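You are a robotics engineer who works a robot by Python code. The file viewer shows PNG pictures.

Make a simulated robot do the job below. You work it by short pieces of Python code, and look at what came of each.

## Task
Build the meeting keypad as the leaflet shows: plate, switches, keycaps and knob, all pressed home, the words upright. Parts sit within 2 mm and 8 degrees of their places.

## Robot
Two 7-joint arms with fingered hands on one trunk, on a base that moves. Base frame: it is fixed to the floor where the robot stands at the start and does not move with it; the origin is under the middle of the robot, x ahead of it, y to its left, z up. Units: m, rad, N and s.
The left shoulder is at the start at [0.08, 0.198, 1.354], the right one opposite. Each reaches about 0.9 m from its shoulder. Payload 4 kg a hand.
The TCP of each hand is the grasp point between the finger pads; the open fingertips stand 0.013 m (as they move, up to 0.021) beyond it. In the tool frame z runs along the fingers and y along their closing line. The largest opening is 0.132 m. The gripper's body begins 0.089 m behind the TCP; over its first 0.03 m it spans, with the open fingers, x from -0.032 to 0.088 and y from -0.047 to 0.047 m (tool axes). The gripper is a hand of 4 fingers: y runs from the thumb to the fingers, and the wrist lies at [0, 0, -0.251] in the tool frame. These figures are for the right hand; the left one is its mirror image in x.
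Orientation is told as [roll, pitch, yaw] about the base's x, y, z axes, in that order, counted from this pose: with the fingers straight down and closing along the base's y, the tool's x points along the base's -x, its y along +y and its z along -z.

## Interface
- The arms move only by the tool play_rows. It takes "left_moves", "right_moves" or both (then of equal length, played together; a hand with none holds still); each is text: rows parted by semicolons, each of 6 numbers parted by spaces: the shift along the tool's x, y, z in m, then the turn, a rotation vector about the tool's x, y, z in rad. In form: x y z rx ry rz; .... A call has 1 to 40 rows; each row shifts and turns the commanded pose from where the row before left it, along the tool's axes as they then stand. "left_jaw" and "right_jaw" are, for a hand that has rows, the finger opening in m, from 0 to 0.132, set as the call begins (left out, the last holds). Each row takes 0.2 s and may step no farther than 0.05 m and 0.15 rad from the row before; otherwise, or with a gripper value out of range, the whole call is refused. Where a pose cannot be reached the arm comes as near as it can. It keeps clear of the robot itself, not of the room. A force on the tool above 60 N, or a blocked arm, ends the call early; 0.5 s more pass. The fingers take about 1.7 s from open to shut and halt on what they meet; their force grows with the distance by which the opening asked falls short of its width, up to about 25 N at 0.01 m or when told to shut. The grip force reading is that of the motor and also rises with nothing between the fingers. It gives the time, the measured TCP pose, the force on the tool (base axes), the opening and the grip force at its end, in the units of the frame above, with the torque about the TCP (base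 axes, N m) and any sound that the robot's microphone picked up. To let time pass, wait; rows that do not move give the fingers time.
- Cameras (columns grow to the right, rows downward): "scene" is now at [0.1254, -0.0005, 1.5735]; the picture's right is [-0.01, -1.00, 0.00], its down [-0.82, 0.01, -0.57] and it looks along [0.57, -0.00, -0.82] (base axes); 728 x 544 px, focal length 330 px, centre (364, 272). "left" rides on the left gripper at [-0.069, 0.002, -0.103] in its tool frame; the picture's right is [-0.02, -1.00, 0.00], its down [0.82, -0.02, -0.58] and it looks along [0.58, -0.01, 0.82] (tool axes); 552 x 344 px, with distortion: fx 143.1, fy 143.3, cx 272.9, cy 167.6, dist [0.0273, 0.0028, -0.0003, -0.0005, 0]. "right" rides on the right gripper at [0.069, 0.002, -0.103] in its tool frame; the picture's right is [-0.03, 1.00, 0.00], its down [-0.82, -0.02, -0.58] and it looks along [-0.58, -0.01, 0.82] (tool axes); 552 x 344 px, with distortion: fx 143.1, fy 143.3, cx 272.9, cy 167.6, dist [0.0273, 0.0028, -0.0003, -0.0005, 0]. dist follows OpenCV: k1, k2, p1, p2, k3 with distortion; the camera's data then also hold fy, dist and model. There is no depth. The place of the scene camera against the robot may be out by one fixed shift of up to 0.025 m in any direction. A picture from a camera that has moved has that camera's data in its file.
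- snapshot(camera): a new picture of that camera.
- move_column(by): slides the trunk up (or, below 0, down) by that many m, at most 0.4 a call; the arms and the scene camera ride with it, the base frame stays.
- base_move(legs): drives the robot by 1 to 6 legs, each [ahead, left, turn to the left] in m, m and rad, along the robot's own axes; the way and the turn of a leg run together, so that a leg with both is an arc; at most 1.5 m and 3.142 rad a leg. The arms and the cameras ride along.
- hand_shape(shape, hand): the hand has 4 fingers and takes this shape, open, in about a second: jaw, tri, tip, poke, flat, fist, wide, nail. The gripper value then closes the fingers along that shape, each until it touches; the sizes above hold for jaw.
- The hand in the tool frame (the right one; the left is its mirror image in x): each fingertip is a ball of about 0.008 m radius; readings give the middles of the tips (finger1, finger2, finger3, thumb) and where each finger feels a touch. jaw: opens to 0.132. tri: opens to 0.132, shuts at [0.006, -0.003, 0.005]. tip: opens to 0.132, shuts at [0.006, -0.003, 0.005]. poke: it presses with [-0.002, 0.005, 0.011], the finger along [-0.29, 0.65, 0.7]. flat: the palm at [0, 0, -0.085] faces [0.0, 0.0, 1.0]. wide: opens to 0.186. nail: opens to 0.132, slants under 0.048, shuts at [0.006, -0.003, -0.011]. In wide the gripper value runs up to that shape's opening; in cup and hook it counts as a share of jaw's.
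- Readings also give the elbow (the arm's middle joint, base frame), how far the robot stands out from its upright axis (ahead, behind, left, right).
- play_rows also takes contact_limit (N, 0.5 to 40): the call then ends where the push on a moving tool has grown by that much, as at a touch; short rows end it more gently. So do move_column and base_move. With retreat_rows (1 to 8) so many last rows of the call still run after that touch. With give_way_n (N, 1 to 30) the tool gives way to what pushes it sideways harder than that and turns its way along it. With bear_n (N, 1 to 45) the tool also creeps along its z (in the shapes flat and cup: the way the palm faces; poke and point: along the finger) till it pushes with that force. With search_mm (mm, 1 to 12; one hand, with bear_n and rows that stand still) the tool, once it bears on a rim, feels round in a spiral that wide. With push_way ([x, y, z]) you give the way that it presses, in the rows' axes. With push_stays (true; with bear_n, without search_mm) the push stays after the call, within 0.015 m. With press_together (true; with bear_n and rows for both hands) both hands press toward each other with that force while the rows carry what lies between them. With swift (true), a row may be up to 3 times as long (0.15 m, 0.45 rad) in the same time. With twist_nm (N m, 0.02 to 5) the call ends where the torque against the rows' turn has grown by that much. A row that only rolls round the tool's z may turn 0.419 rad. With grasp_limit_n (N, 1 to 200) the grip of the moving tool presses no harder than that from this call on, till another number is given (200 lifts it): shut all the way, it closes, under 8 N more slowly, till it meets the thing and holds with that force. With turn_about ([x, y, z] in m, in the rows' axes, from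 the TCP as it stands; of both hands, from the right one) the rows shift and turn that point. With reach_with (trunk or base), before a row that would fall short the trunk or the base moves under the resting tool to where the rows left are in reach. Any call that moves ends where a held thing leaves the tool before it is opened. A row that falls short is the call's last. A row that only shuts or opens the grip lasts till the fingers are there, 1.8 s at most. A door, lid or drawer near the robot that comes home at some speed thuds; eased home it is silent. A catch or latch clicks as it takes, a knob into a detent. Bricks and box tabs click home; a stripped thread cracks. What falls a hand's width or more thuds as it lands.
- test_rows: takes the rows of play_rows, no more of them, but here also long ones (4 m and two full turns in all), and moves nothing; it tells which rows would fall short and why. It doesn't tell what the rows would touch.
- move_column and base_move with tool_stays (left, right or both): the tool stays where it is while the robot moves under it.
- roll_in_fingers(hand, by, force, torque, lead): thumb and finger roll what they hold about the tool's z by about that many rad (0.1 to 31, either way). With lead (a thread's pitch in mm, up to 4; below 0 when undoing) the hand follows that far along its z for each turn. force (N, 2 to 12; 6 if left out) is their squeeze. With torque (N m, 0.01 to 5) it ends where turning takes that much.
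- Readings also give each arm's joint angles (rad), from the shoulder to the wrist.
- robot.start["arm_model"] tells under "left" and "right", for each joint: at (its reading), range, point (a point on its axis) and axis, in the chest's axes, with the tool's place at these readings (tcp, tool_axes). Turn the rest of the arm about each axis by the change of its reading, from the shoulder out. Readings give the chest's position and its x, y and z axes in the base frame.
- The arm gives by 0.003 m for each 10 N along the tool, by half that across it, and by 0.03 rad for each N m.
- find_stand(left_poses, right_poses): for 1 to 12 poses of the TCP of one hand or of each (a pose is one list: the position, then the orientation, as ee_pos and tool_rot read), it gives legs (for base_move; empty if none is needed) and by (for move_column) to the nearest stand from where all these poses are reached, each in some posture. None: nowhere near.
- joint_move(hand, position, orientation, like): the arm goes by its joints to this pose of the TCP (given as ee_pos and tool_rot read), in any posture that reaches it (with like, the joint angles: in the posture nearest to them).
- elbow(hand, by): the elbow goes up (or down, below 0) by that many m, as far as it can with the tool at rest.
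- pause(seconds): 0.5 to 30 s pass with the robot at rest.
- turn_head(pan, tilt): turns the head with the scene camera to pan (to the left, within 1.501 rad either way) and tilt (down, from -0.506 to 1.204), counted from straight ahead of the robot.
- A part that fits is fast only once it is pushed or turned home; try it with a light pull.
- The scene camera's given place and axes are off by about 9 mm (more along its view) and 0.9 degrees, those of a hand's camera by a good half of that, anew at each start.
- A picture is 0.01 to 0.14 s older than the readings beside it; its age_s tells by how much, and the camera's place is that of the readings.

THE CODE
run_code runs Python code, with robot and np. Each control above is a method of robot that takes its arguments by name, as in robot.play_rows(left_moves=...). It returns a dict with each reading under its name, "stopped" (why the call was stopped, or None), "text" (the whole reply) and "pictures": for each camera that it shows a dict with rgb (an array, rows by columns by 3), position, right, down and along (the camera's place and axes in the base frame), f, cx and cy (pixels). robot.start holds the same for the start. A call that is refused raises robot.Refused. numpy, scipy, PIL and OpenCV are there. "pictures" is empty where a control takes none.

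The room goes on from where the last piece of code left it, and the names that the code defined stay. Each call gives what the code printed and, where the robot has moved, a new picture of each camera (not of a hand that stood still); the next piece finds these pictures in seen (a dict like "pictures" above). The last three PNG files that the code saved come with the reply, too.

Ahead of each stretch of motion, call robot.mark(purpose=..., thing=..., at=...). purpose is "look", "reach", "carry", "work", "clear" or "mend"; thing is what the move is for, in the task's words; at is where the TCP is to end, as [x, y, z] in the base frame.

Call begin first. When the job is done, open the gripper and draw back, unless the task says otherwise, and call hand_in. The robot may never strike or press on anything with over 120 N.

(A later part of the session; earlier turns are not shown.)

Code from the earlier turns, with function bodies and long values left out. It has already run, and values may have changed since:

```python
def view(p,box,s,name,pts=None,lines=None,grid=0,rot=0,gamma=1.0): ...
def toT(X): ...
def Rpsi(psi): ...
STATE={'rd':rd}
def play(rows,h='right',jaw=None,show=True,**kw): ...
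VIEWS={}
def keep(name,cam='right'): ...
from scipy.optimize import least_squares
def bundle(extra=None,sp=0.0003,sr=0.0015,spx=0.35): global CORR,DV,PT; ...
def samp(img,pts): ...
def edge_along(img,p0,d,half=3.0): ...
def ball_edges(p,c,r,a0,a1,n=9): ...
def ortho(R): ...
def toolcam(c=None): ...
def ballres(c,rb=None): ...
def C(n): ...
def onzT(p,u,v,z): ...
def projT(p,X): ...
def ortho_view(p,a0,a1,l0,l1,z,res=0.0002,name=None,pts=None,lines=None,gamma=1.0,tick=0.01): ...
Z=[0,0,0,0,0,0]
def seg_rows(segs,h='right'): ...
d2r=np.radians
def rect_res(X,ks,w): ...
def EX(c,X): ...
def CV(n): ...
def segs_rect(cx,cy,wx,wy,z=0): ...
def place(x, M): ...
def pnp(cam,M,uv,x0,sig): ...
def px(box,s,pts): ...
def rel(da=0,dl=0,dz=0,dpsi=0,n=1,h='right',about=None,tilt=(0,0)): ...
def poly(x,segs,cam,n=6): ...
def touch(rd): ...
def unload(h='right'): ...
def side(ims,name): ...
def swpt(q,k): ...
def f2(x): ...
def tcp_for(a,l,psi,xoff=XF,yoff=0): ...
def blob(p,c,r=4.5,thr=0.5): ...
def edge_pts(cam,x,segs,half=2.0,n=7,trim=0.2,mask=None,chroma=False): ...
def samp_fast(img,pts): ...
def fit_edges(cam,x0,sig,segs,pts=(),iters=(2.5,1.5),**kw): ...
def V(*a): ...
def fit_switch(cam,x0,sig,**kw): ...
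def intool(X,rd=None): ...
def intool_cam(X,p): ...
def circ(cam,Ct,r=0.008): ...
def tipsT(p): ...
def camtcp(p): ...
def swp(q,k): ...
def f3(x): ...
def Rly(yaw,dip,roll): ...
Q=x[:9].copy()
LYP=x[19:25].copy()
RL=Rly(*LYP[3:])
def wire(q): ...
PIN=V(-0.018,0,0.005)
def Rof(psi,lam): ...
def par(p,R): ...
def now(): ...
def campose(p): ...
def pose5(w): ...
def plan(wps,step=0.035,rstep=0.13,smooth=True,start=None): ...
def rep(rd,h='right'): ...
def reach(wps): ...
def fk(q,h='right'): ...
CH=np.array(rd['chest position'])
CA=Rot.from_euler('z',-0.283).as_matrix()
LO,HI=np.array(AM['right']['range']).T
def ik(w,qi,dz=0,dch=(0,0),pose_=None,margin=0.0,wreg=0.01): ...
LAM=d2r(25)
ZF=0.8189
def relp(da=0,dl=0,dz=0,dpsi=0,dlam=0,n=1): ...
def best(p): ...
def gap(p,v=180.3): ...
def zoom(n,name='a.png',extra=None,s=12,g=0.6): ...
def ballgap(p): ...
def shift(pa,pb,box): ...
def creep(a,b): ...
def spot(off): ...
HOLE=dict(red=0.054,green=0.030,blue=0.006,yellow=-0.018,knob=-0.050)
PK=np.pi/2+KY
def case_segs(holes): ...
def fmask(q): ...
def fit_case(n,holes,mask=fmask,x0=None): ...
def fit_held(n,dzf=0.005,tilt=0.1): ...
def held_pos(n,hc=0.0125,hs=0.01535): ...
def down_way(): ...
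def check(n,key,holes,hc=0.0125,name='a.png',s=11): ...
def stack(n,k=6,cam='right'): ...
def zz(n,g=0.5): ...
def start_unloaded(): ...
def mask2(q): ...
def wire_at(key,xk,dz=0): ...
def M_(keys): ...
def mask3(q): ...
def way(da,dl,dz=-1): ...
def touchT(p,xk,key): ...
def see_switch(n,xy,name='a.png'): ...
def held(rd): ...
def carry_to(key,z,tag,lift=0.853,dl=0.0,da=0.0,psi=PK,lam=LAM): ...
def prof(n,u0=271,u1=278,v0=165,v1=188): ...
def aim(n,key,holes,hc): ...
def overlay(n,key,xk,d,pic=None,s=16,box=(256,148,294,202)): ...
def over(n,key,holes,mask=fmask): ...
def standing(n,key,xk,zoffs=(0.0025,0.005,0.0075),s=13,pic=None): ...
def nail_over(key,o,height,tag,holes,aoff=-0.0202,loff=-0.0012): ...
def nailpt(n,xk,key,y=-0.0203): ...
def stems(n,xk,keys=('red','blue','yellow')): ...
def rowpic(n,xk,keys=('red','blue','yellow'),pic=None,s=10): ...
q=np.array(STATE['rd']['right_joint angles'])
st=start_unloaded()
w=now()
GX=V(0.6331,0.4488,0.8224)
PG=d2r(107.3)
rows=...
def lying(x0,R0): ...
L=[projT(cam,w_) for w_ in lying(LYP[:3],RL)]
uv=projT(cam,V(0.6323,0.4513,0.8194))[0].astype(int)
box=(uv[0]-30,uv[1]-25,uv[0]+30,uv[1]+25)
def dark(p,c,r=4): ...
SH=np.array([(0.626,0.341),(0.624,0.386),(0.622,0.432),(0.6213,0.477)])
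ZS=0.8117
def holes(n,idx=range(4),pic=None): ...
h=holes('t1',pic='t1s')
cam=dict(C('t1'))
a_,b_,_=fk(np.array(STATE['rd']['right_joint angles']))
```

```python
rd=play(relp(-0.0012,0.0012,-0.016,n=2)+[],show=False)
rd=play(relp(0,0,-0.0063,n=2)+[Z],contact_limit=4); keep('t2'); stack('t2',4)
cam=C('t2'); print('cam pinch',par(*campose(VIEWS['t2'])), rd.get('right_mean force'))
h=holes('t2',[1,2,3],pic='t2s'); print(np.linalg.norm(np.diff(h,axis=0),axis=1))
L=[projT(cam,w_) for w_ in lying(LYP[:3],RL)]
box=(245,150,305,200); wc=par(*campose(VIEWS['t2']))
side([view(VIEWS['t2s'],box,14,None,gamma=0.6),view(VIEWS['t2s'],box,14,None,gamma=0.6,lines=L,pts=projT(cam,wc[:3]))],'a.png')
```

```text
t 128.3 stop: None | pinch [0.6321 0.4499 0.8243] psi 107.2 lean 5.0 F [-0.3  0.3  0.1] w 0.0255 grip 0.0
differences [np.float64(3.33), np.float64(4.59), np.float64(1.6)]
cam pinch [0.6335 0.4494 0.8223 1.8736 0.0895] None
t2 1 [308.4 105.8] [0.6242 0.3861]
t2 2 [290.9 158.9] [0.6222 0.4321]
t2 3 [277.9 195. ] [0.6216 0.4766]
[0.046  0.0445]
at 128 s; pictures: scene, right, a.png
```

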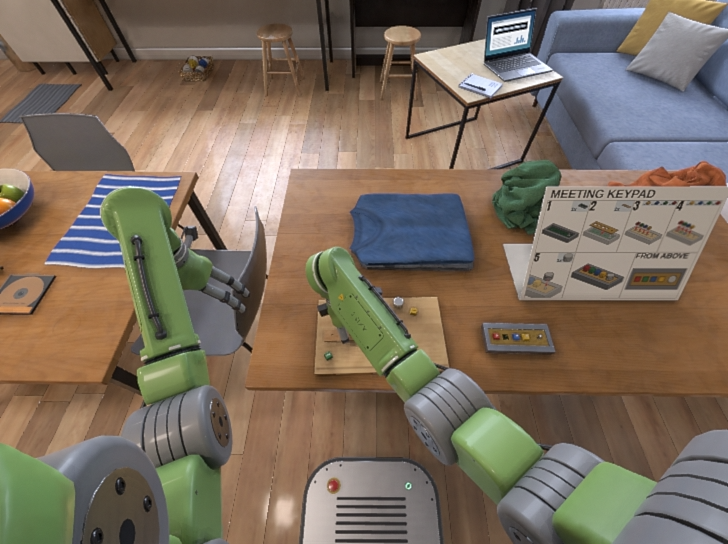

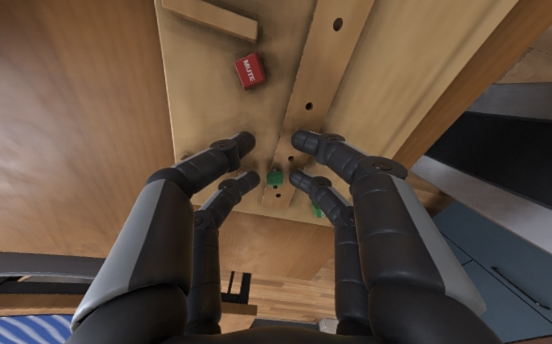

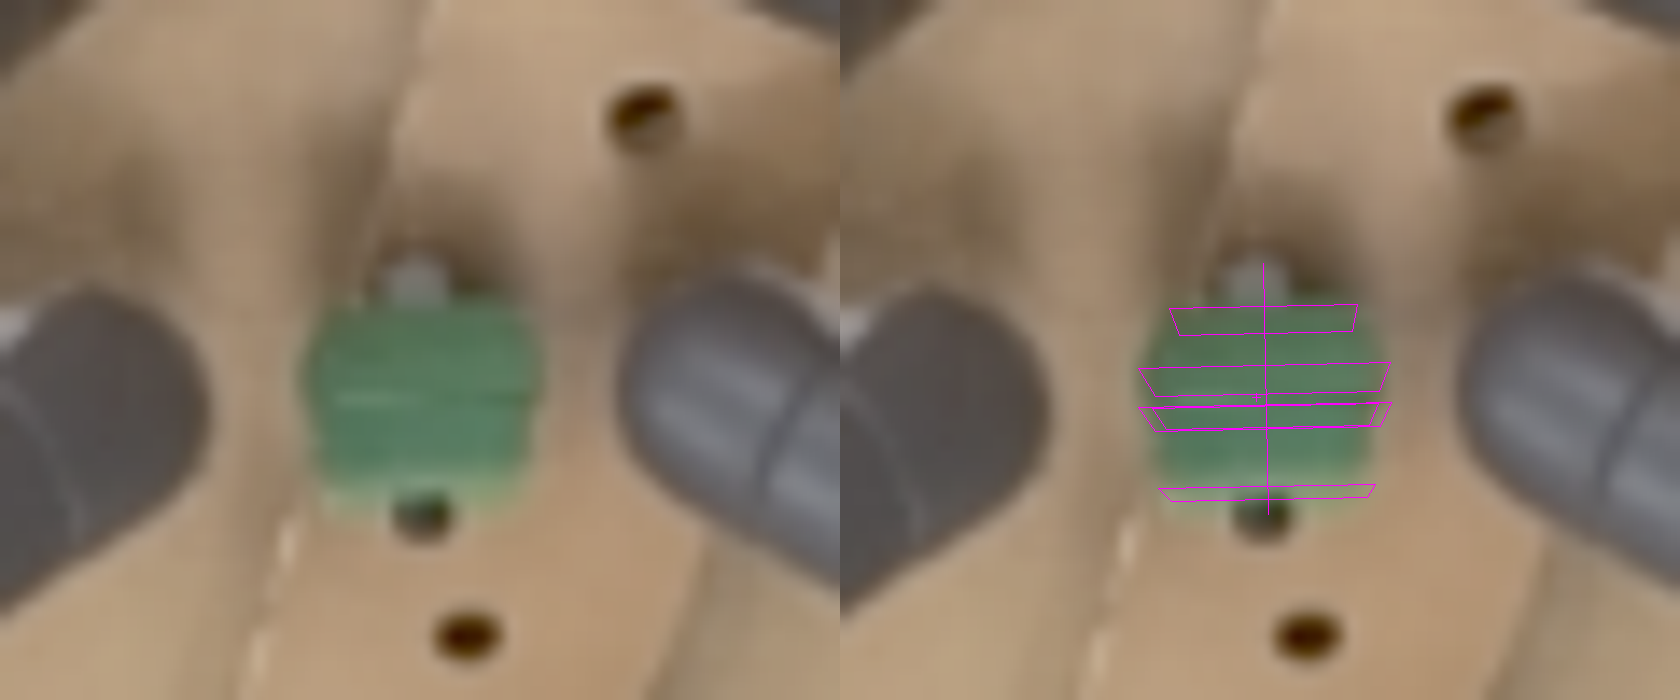

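```python
rd=play([Z]*2,jaw=0.0,grasp_limit_n=2.0); keep('t3'); print(rd['right_fingertips'])
if held(rd):
    rd=play(relp(0,0,0.005,n=2)+[Z]); keep('t4'); print(rd['right_fingertips'])
    side([view(VIEWS[n],(250,155,300,200),12,None,gamma=0.6) for n in ('t2s','t3','t4')],'a.png')
```

```text
t 129.8 stop: None | pinch [0.6321 0.45   0.8246] psi 107.2 lean 5.0 F [-0.2  0.6 -0.5] w 0.0013 grip 2.0
    right_touch: [-, [-0.0182, 0.0071, 0.0046], [-0.0181, -0.0063, 0.0053], -]
[[0.0175, 0.0086, 0.0047], [-0.018, 0.0152, 0.0046], [-0.0178, -0.0137, 0.0052], [0.0179, -0.0045, 0.0052]]
t 130.7 stop: None | pinch [0.6337 0.4492 0.8284] psi 107.2 lean 5.0 F [ 0.2 -0.1 -1. ] w 0.0004 grip 1.7
    right_touch: [-, [-0.0177, 0.0081, 0.0047], [-0.0182, -0.0062, 0.0062], -]
[[0.0181, 0.0076, 0.0065], [-0.018, 0.0152, 0.0046], [-0.0182, -0.0146, 0.0055], [0.0181, -0.0041, 0.0048]]
at 131 s; pictures: scene, right, a.png
```

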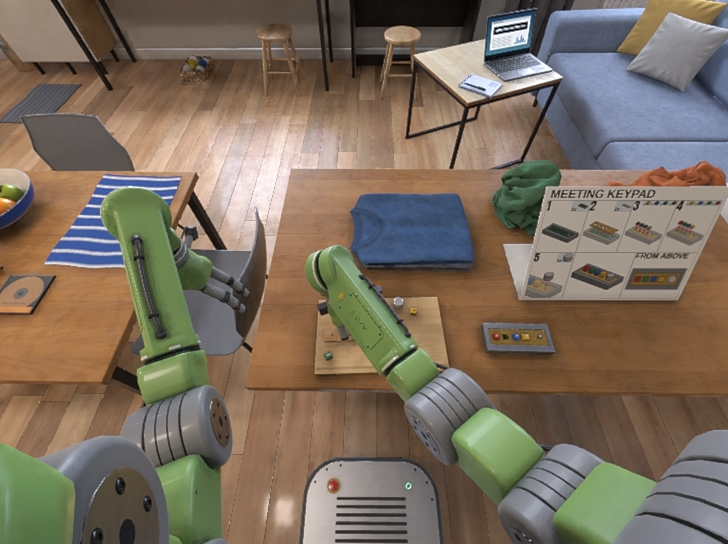

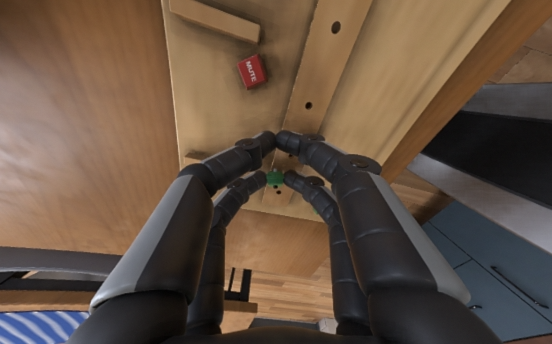

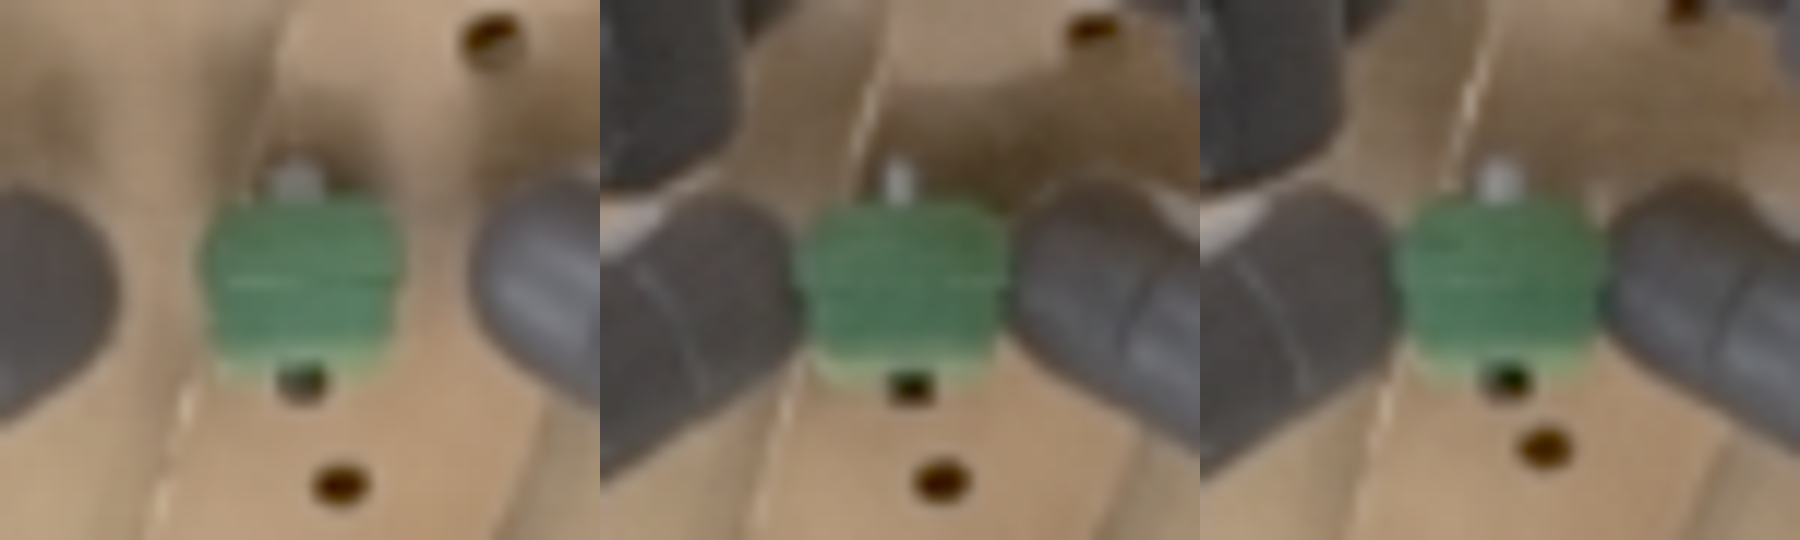

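```python
def par(p,R):
    y=toT(R[:,1]); psi=np.arctan2(-y[0],y[1]); psi=(psi+d2r(135))%(2*np.pi)-d2r(135)
    M=Rpsi(psi).T@R; lam=np.arctan2(M[0,2],M[2,2]); return np.r_[toT(p+R@PIN),psi,lam]
print(now(), par(*pose5((0.6,0.4,0.83,d2r(181.6),d2r(70)))),d2r(181.6),d2r(70))
P2=d2r(181.6); L2=d2r(70)
w=now()
wps=[(w[0]+0.002,w[1]-0.003,0.840,d2r(120),d2r(15)),(0.648,0.432,0.840,d2r(175),d2r(63)),(0.649,0.432,0.832,P2,L2)]
reach(wps+[(0.649,0.432,0.821,P2,L2),(0.62,0.432,0.821,P2,L2)])
rows=plan(wps,step=0.02,rstep=0.12); print(len(rows), np.abs(np.array(rows)).max(0))
qi=np.array(STATE['rd']['right_joint angles'])
for w_ in wps: 
    qi,e=ik(w_,qi); a_,b_,pts=fk(qi); print(np.round(qi,2),round(e,3),np.round(toT(pts@CA.T+CH)[[3,5]],3).tolist())
```

```text
[0.6337 0.4492 0.8284 1.8715 0.088 ] [0.6    0.4    0.83   3.1695 1.2217] 3.1695179216217024 1.2217304763960306
6 every row is in reach
16 [0.0048 0.0018 0.0058 0.0759 0.0833 0.0891]
[-0.71  0.13  0.68  0.86  2.16  2.12 -0.57] 0.0 [[0.378, 0.289, 1.099], [0.611, 0.489, 1.092]]
[-1.   -0.32  0.58  1.19  1.69  1.27 -0.48] 0.0 [[0.265, 0.201, 1.044], [0.429, 0.451, 0.972]]
[-0.99 -0.34  0.49  1.2   1.55  1.08 -0.28] 0.0 [[0.254, 0.184, 1.038], [0.414, 0.425, 0.937]]
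at 131 s; pictures: scene
```

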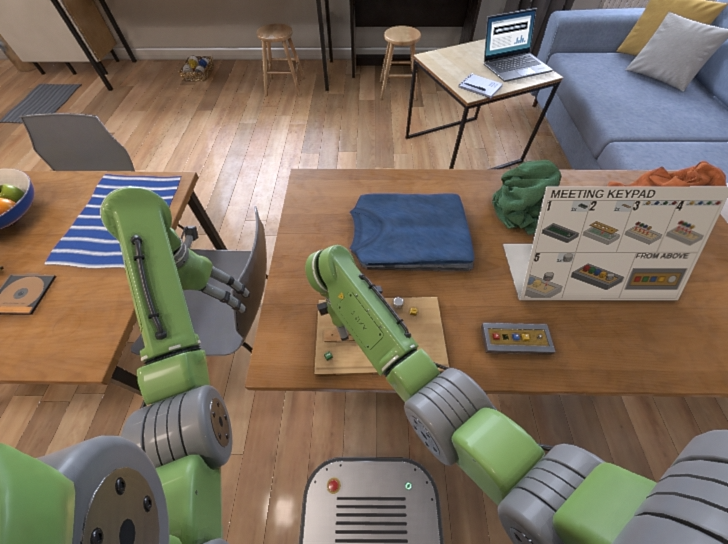

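```python
robot.mark(purpose='mend',thing='green switch',at=pose5(wps[-1])[0].tolist())
rd=play(rows+[Z]); keep('t5'); stack('t5',4); print(rd['right_joint angles'],rd['right_fingertips'])
cam=dict(C('t5')); print('cam pinch',par(*campose(VIEWS['t5'])))
h=holes('t5',range(4),pic='t5s'); cam['rgb']=VIEWS['t5s']['rgb']
side([ortho_view(cam,0.57,0.73,0.31,0.51,0.8117,res=0.00025,gamma=0.8),view(VIEWS['t5s'],(250,155,300,200),12,None,gamma=0.6)],'a.png')
```

```text
t 134.4 stop: None | pinch [0.6492 0.4329 0.8313] psi 181.5 lean 69.8 F [ 0.3 -0.5  0.3] w 0.0004 grip 2.0
    right_touch: [-, [-0.0182, 0.0074, 0.0041], [-0.0179, -0.0065, 0.0059], -]
differences [np.float64(1.38), np.float64(1.17), np.float64(1.02)]
[-0.99, -0.346, 0.508, 1.19, 1.557, 1.086, -0.281] [[0.0181, 0.0076, 0.0065], [-0.018, 0.0152, 0.0046], [-0.0182, -0.0146, 0.0055], [0.0181, -0.0041, 0.0048]]
cam pinch [0.6493 0.4325 0.8302 3.1672 1.2167]
t5 0 [380.  212.8] [0.6243 0.3398]
t5 1 [328.1 219.6] [0.618  0.3858]
t5 2 [275.7 213.1] [0.6234 0.4315]
t5 3 [223.9 220.9] [0.6166 0.4772]
at 134 s; pictures: scene, right, a.png
```

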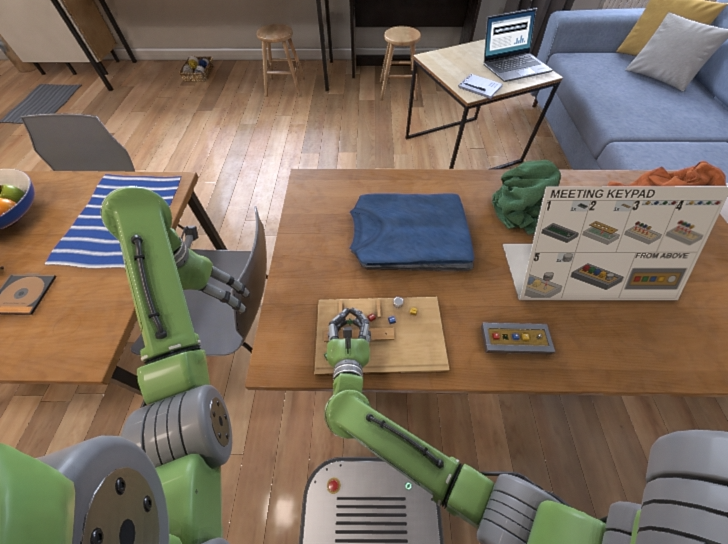

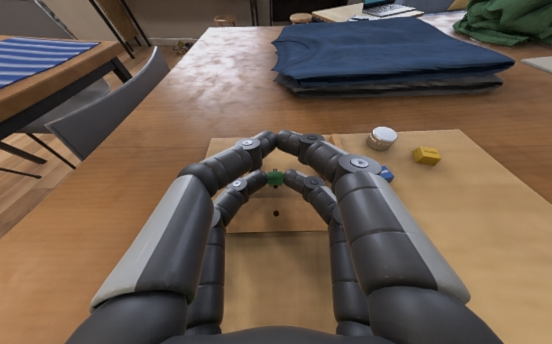

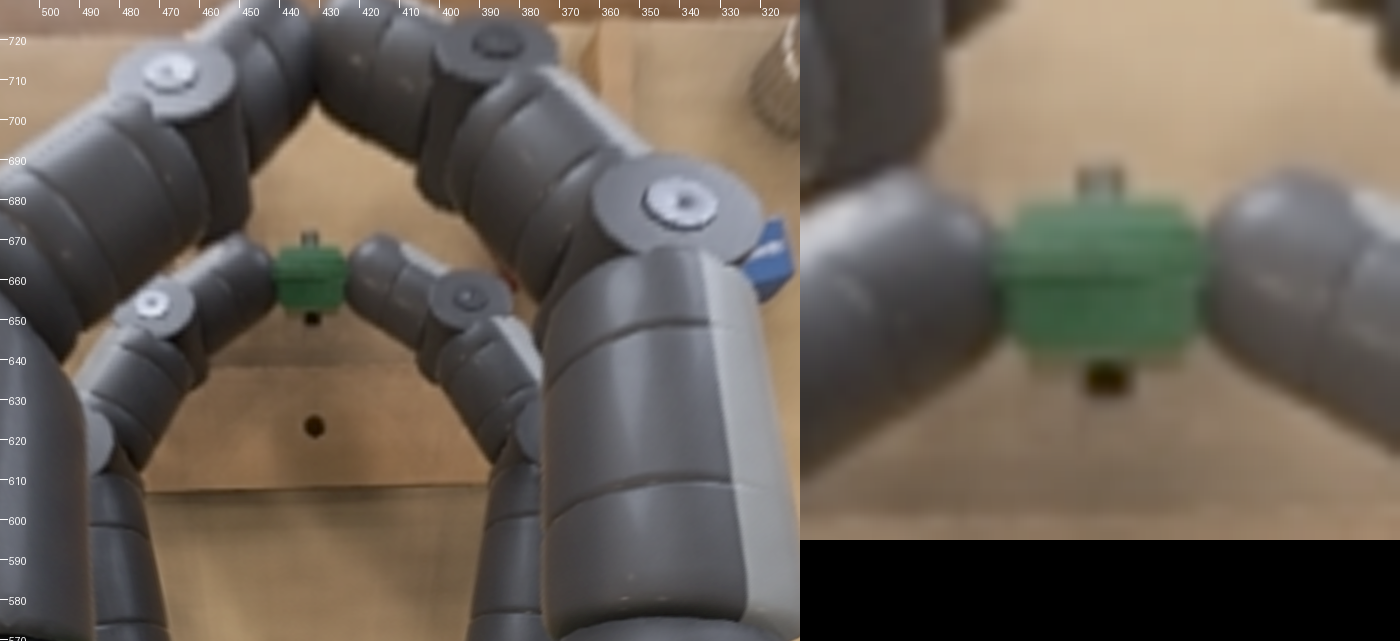

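```python
w=now(); robot.mark(purpose='mend',thing='green switch',at=pose5([0.6224,0.4315,0.8218,w[3],w[4]])[0].tolist())
rows=plan([(w[0]-0.003,w[1]-0.0005,w[2]-0.0088,w[3],w[4]),(w[0]-0.0133,w[1]-0.0008,w[2]-0.0090,w[3],w[4])],step=0.004,smooth=False)
rd=play(rows+[Z],contact_limit=5); keep('t6'); stack('t6',4); print(rd['right_fingertips'],rd.get('right_mean force'))
cam=dict(C('t6')); print('cam pinch',par(*campose(VIEWS['t6'])))
h=holes('t6',[2],pic='t6s')
side([view(VIEWS[n],(250,155,300,215),12,None,gamma=0.6) for n in ('t5s','t6s')],'a.png')
```

```text
t 135.8 stop: None | pinch [0.637  0.4326 0.8238] psi 181.5 lean 69.8 F [0.4 1.2 0.6] w 0.0003 grip 2.0
    right_touch: [-, [-0.0181, 0.0072, 0.0054], [-0.0188, -0.0068, 0.006], -]
differences [np.float64(2.85), np.float64(9.67), np.float64(6.5)]
[[0.0181, 0.0076, 0.0065], [-0.018, 0.0152, 0.0046], [-0.0182, -0.0146, 0.0055], [0.0181, -0.0041, 0.0048]] None
cam pinch [0.6376 0.432  0.8229 3.1669 1.2174]
t6 2 [275.  196.7] [0.6243 0.4315]
at 136 s; pictures: scene, right, a.png
```

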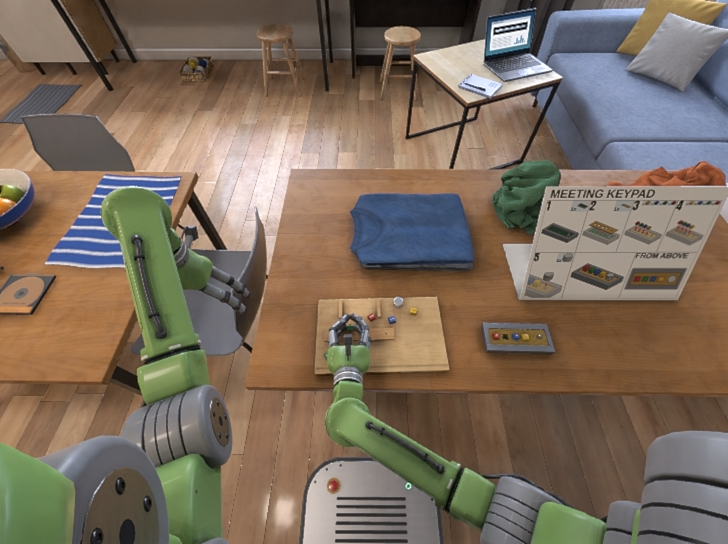

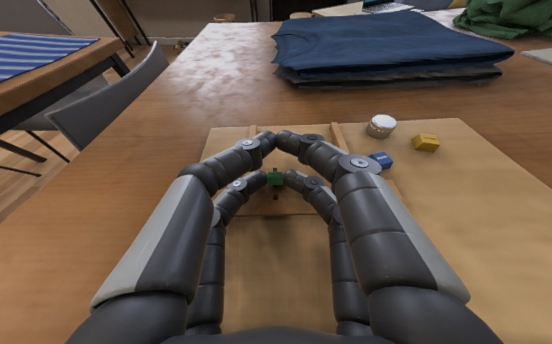

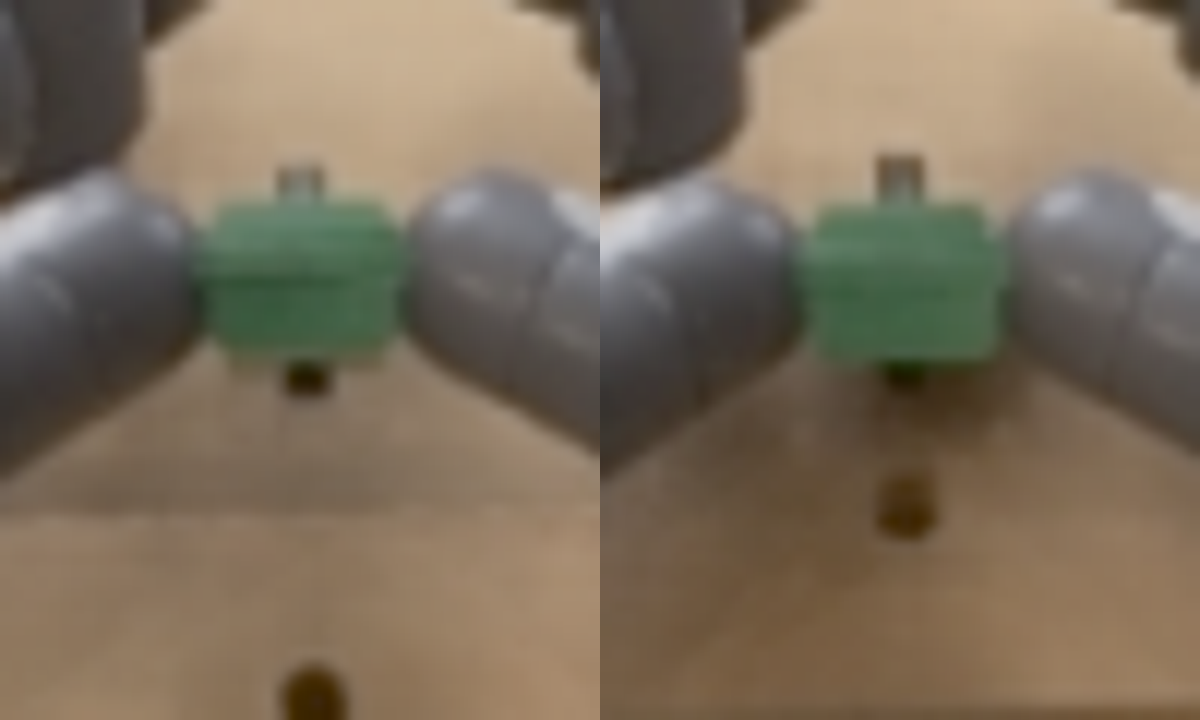

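```python
w=now()
rows=plan([(w[0]-0.002,w[1],w[2]-0.0015,w[3],w[4]),(w[0]-0.009,w[1]-0.0003,w[2]-0.0019,w[3],w[4])],step=0.003,smooth=False)
rd=play(rows+[Z],contact_limit=5); keep('t7'); stack('t7',4); print(rd['right_fingertips'],rd.get('right_mean force'))
cam=dict(C('t7')); print('cam pinch',par(*campose(VIEWS['t7'])))
side([view(VIEWS[n],(250,155,300,215),12,None,gamma=0.6) for n in ('t5s','t6s','t7s')],'a.png')
```

```text
t 137.0 stop: None | pinch [0.6276 0.431  0.822 ] psi 181.7 lean 70.1 F [0.5 0.2 0. ] w 0.0003 grip 2.2
    right_touch: [-, [-0.0188, 0.008, 0.0053], [-0.0179, -0.007, 0.0054], -]
differences [np.float64(8.38), np.float64(7.74), np.float64(5.22)]
[[0.0181, 0.0076, 0.0065], [-0.018, 0.0152, 0.0046], [-0.0182, -0.0146, 0.0055], [0.0181, -0.0041, 0.0048]] None
cam pinch [0.6283 0.4318 0.8214 3.1652 1.2253]
at 137 s; pictures: scene, right, a.png
```

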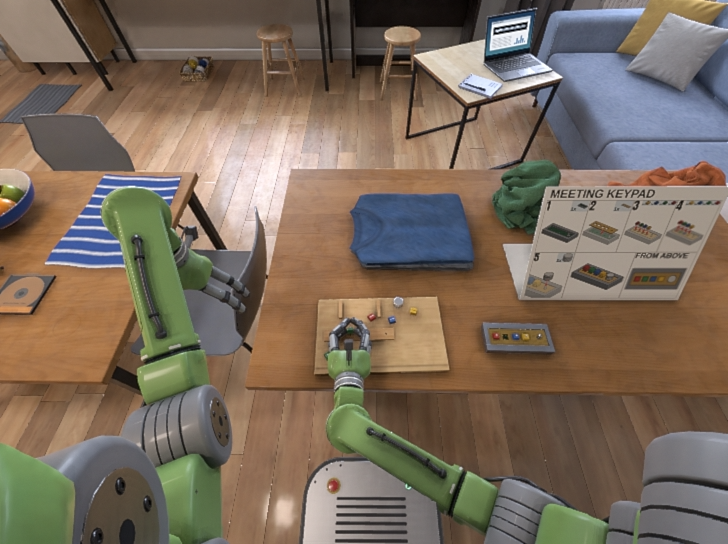

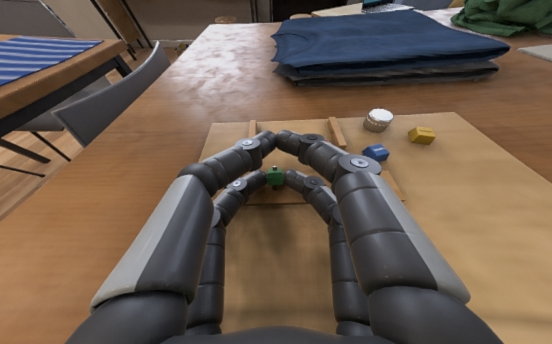

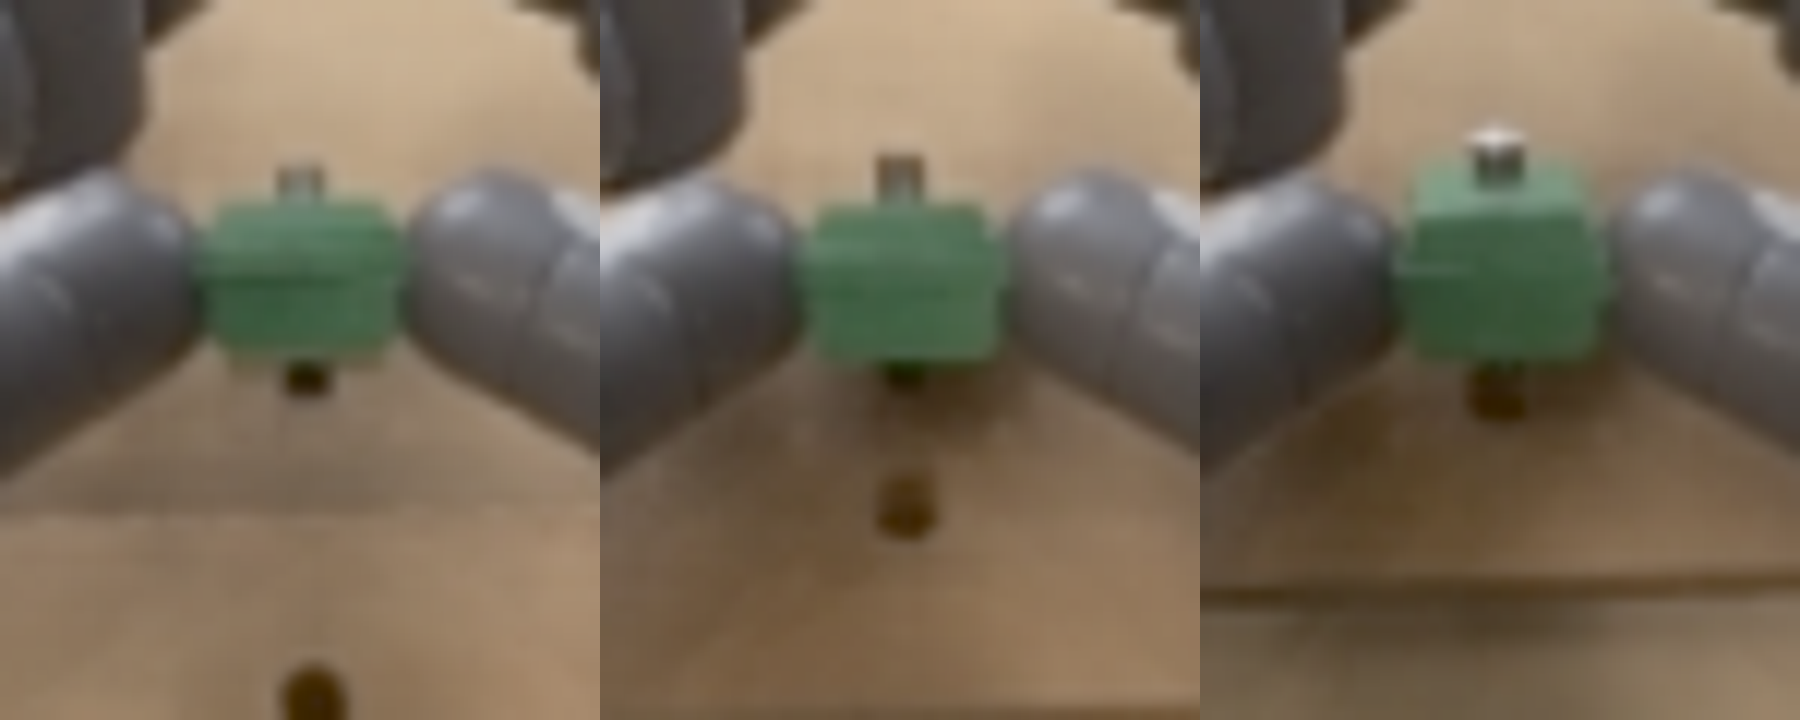

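```python
def sidefit(n,feats,box=(250,155),s=12):
    cam=C(n); wc=par(*campose(VIEWS[n]))
    def P_(x,z,w_): return V(x[0]+z*np.sin(x[2])+w_*np.cos(x[2]),wc[1],x[1]+z*np.cos(x[2])-w_*np.sin(x[2]))
    def f(x):
        r=[(projT(cam,P_(x,z,w_))[0][1]-(box[1]+y/s-0.5))/0.4 for z,w_,y in feats]
        d=wc[[0,2]]-x[:2]; r.append((d@V(np.cos(x[2]),-np.sin(x[2]))+0.004)/0.001); return r
    x=least_squares(f,[wc[0],wc[2]-0.007,0.6],x_scale=[.001,.001,.1]); d=wc[[0,2]]-x.x[:2]; x_=x.x
    print('tilt %.1f'%np.degrees(x_[2]),'foot centre',x_[:2],'foot edge',P_(x_,0,0.0068),'pinch on switch z %.1f'%(1000*d@V(np.sin(x_[2]),np.cos(x_[2]))),np.round(x.fun,1)); return x_,P_
x_,P_=sidefit('t7',[(0.0153,0,137),(0.0115,0.006,160),(0.0115,-0.006,215),(0.0075,-0.0079,268),(0,-0.0068,362)])
cam=C('t7')
for y in (425,595): print(onzT(cam,274.3,155+y/12-0.5,ZS))
print(onzT(cam,250+297/12-.5,155+400/12-0.5,ZS), onzT(cam,250+298/12-.5,155+215/12-0.5,0.8275))
L=[projT(cam,place(np.r_[x_[0],0.4318,x_[1],d2r(1.6),0,x_[2]],w_)) for w_ in wire(Q)]
view(VIEWS['t7s'],(255,158,295,210),18,'a.png',gamma=0.6,lines=L);
```

```text
tilt 37.4 foot centre [0.6283 0.8148] foot edge [0.6337 0.4318 0.8107] pinch on switch z 5.3 [ 0.1  0.1 -0.7  0.9 -0.3  0. ]
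[0.6211 0.432  0.8117]
[0.6075 0.4319 0.8117]
[0.6232 0.432  0.8117] [0.6302 0.4316 0.8275]
at 137 s; pictures: a.png
```

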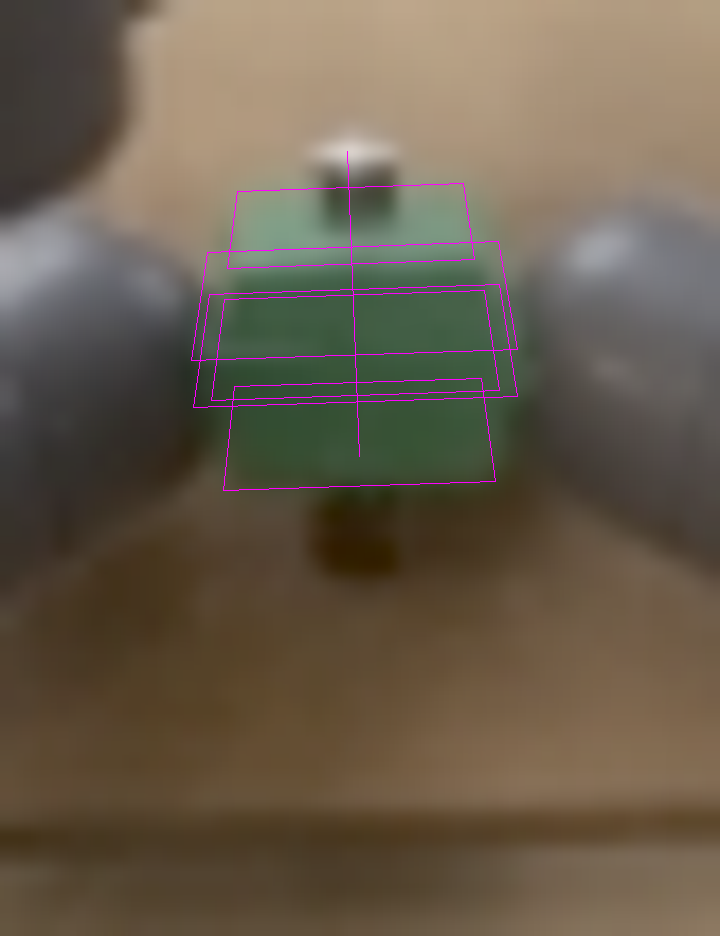

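```python
rd=play(relp(-0.0037,0.0001,-0.0005,n=2)+[Z],contact_limit=5); keep('t8'); stack('t8',4); print(rd['right_fingertips'],rd.get('right_mean force'))
cam=dict(C('t8')); print('cam pinch',par(*campose(VIEWS['t8'])))
side([view(VIEWS[n],(250,155,300,215),12,None,gamma=0.6) for n in ('t7s','t8s')],'a.png')
```

```text
t 137.8 stop: None | pinch [0.6232 0.4306 0.8211] psi 181.5 lean 70.3 F [ 1.4 -0.2  1.3] w 0.0003 grip 2.0
    right_touch: [-, [-0.019, 0.0105, 0.0072], [-0.0176, -0.0078, 0.006], -]
differences [np.float64(5.6), np.float64(9.49), np.float64(2.19)]
[[0.0181, 0.0076, 0.0065], [-0.018, 0.0152, 0.0046], [-0.0182, -0.0146, 0.0055], [0.0181, -0.0041, 0.0048]] None
cam pinch [0.6236 0.4302 0.8212 3.166  1.2263]
at 138 s; pictures: scene, right, a.png
```

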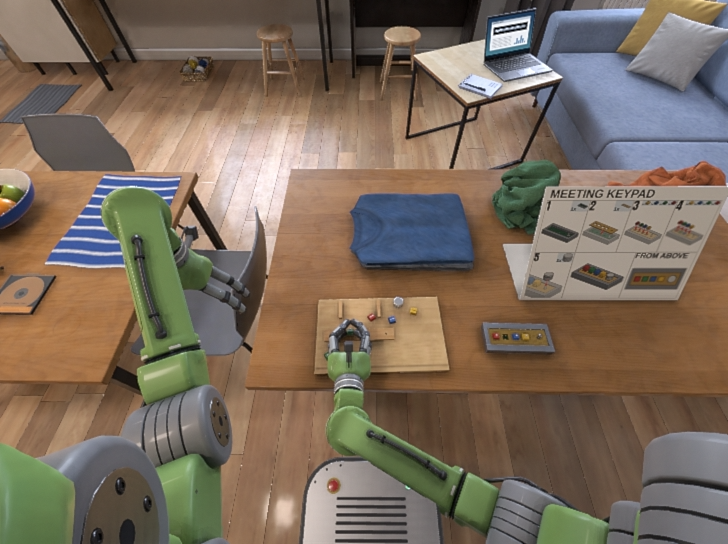

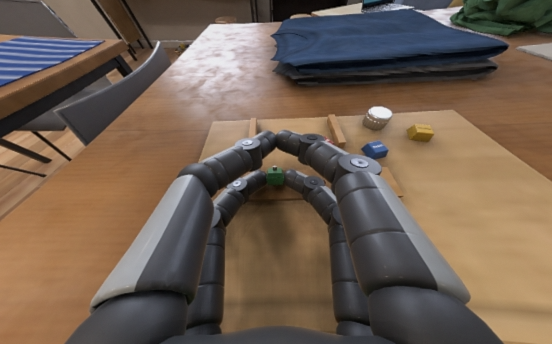

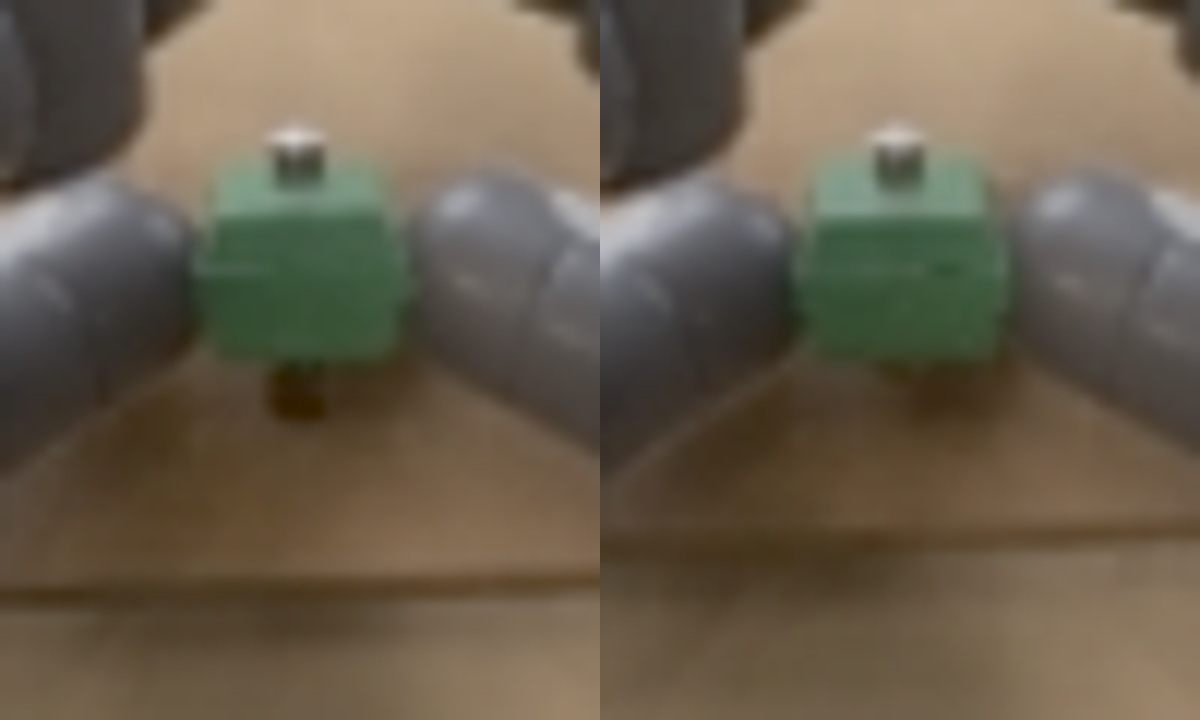

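```python
rd=play([Z]*2+relp(0,0,0.0006),jaw=0.026); keep('t9'); stack('t9',4)
cam=dict(C('t9')); print('cam pinch',par(*campose(VIEWS['t9'])))
L=[projT(cam,place(np.r_[0.6229,0.4317,ZS,d2r(1.6),0,0],w_)) for w_ in wire(Q)]
side([view(VIEWS['t9s'],(250,155,300,215),14,None,gamma=0.6),view(VIEWS['t9s'],(250,155,300,215),14,None,gamma=0.6,lines=L)],'a.png')
```

```text
t 139.4 stop: None | pinch [0.6227 0.4303 0.8212] psi 181.5 lean 70.2 F [-0.4  0.4  1.2] w 0.0261 grip 0.0
    right_touch: [-, [-0.0246, 0.0229, 0.0126], -, -]
differences [np.float64(0.89), np.float64(2.4), np.float64(1.48)]
cam pinch [0.6231 0.4299 0.8214 3.1657 1.2245]
at 139 s; pictures: scene, right, a.png
```

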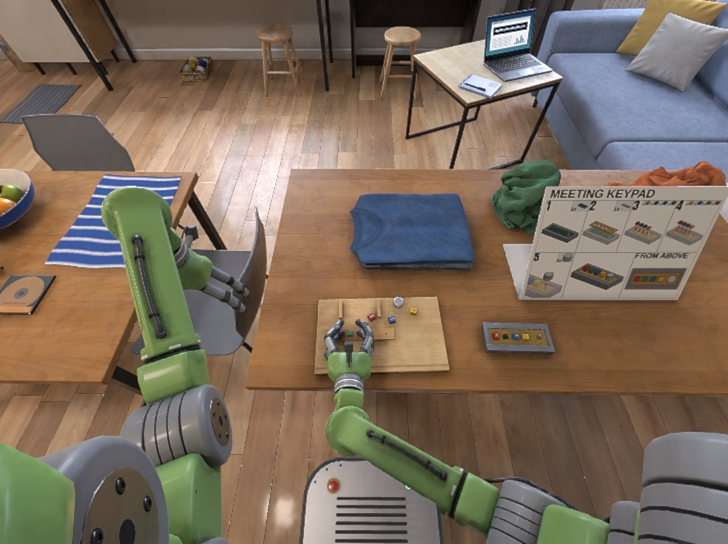

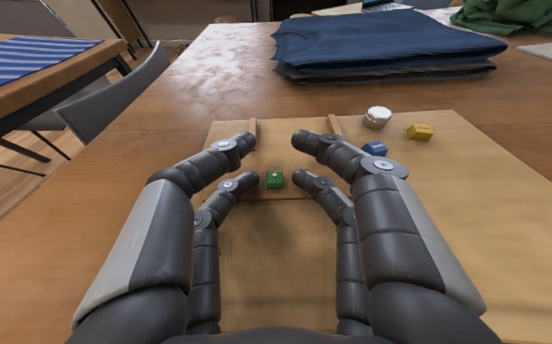

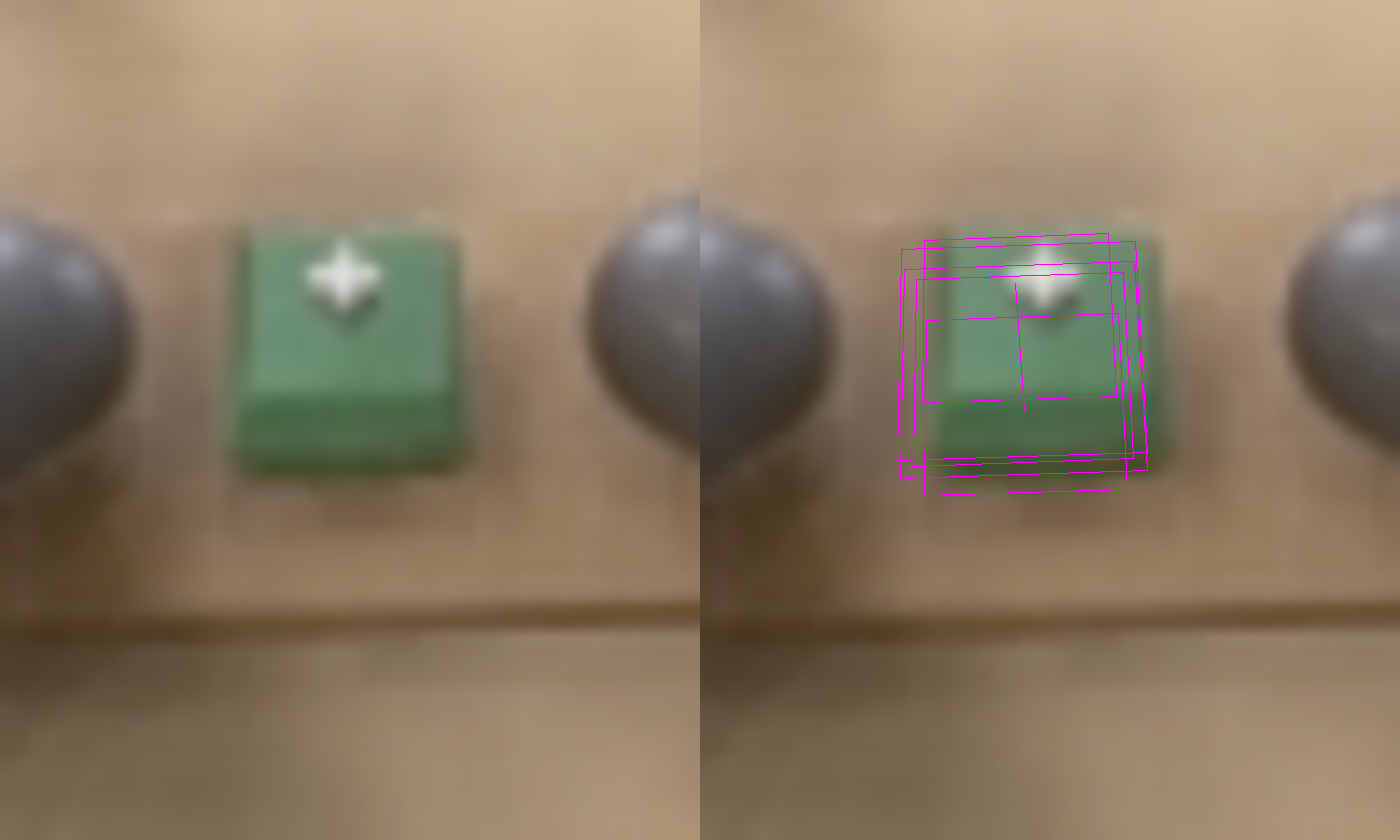

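```python
cam=C('t9'); wc=par(*campose(VIEWS['t9']))
x,E,res,c=fit_switch(cam,[0.6232,0.430,ZF,0.027,0,0],[.005,.005,.0002,.1,.001,.001]); print(x,np.degrees(x[3]),res)
w=now(); d=x[:2]-wc[:2]; tgt=(w[0]+d[0],w[1]+d[1],w[2]+0.8252-0.8210,P2,LAM)
robot.mark(purpose='reach',thing='green switch',at=pose5(tgt)[0].tolist())
rows=plan([(tgt[0],tgt[1],tgt[2]+0.0005,P2,d2r(58)),tgt],step=0.004,rstep=0.13)
rd=play(rows+[Z]); x,wc,wb=see_switch('t10',x[:2])
```

```text
[ 0.6235  0.4298  0.8189  0.0213 -0.     -0.0001] 1.222063656393827 [-0.72, 1.04, 0.41, -0.62]
t 141.4 stop: None | pinch [0.6228 0.4322 0.826 ] psi 181.8 lean 24.8 F [0.2 0.4 1. ] w 0.0254 grip 0.1
switch [0.6212 0.4291 0.8189] yaw 1.8 [-0.08, 0.38, 0.44, -0.75] offset from pinch (mm) [-1.17 -0.99] pinch z cam/best 0.8257 0.8259
at 141 s; pictures: scene, right, a.png
```

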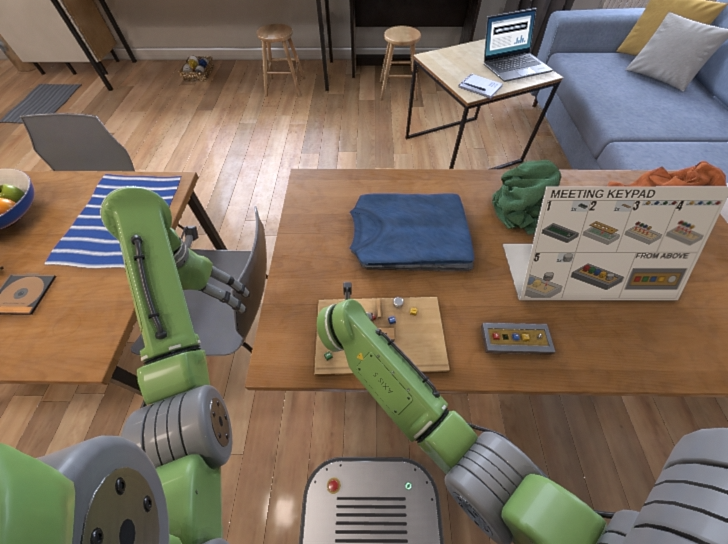

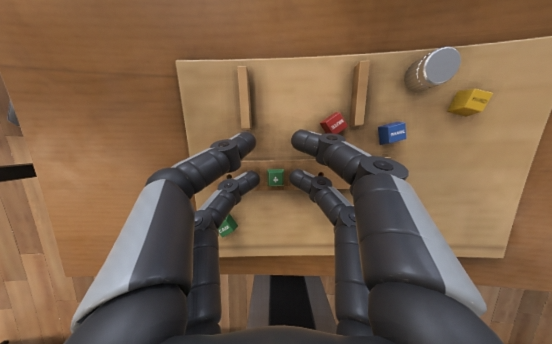

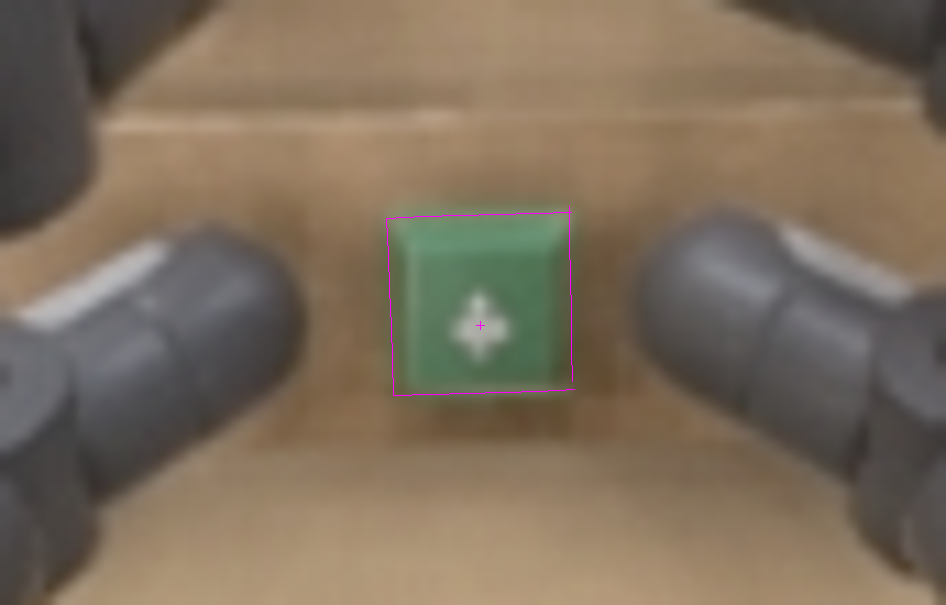

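```python
stack('t10',5)
rd=play(relp(-0.0010,-0.0008,-0.0005)+[Z],show=False)
rd=play([Z]*2,jaw=0.0,grasp_limit_n=1.5); keep('t11'); print(rd['right_fingertips'])
if held(rd):
    robot.mark(purpose='carry',thing='green switch',at=pose5((*spot(HOLE['green']),0.8415,PK,LAM))[0].tolist())
    rd=play(relp(0,0,0.004)+[Z]); keep('t12'); print(rd['right_fingertips'])
    side([view(VIEWS[n],(250,155,300,200),12,None,gamma=0.6) for n in ('t10','t11','t12')],'a.png')
cam=dict(C('t10')); cam['rgb']=VIEWS['t10s']['rgb']
ortho_view(cam,0.635,0.735,0.25,0.40,0.8175,res=0.00012,gamma=0.8,name='b.png');
```

```text
differences [np.float64(0.84), np.float64(3.86), np.float64(6.52), np.float64(7.49)]
t 143.6 stop: None | pinch [0.6221 0.4307 0.8257] psi 181.8 lean 24.8 F [0.6 0.4 0.4] w 0.0013 grip 1.2
    right_touch: [-, [-0.02, 0.0066, 0.0088], [-0.0194, -0.009, 0.0084], -]
[[0.0176, 0.0078, 0.0052], [-0.0183, 0.0135, 0.0058], [-0.0183, -0.0149, 0.0048], [0.0181, -0.0052, 0.0038]]
t 144.3 stop: None | pinch [0.6222 0.4303 0.8287] psi 181.8 lean 24.8 F [ 0.4 -0.2 -0.1] w 0.0013 grip 2.0
    right_touch: [-, [-0.0201, 0.0068, 0.0082], [-0.0198, -0.0089, 0.0087], -]
[[0.0176, 0.0078, 0.0052], [-0.0183, 0.0135, 0.0058], [-0.0183, -0.0149, 0.0048], [0.0181, -0.0052, 0.0038]]
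at 144 s; pictures: scene, right, a.png, b.png
```

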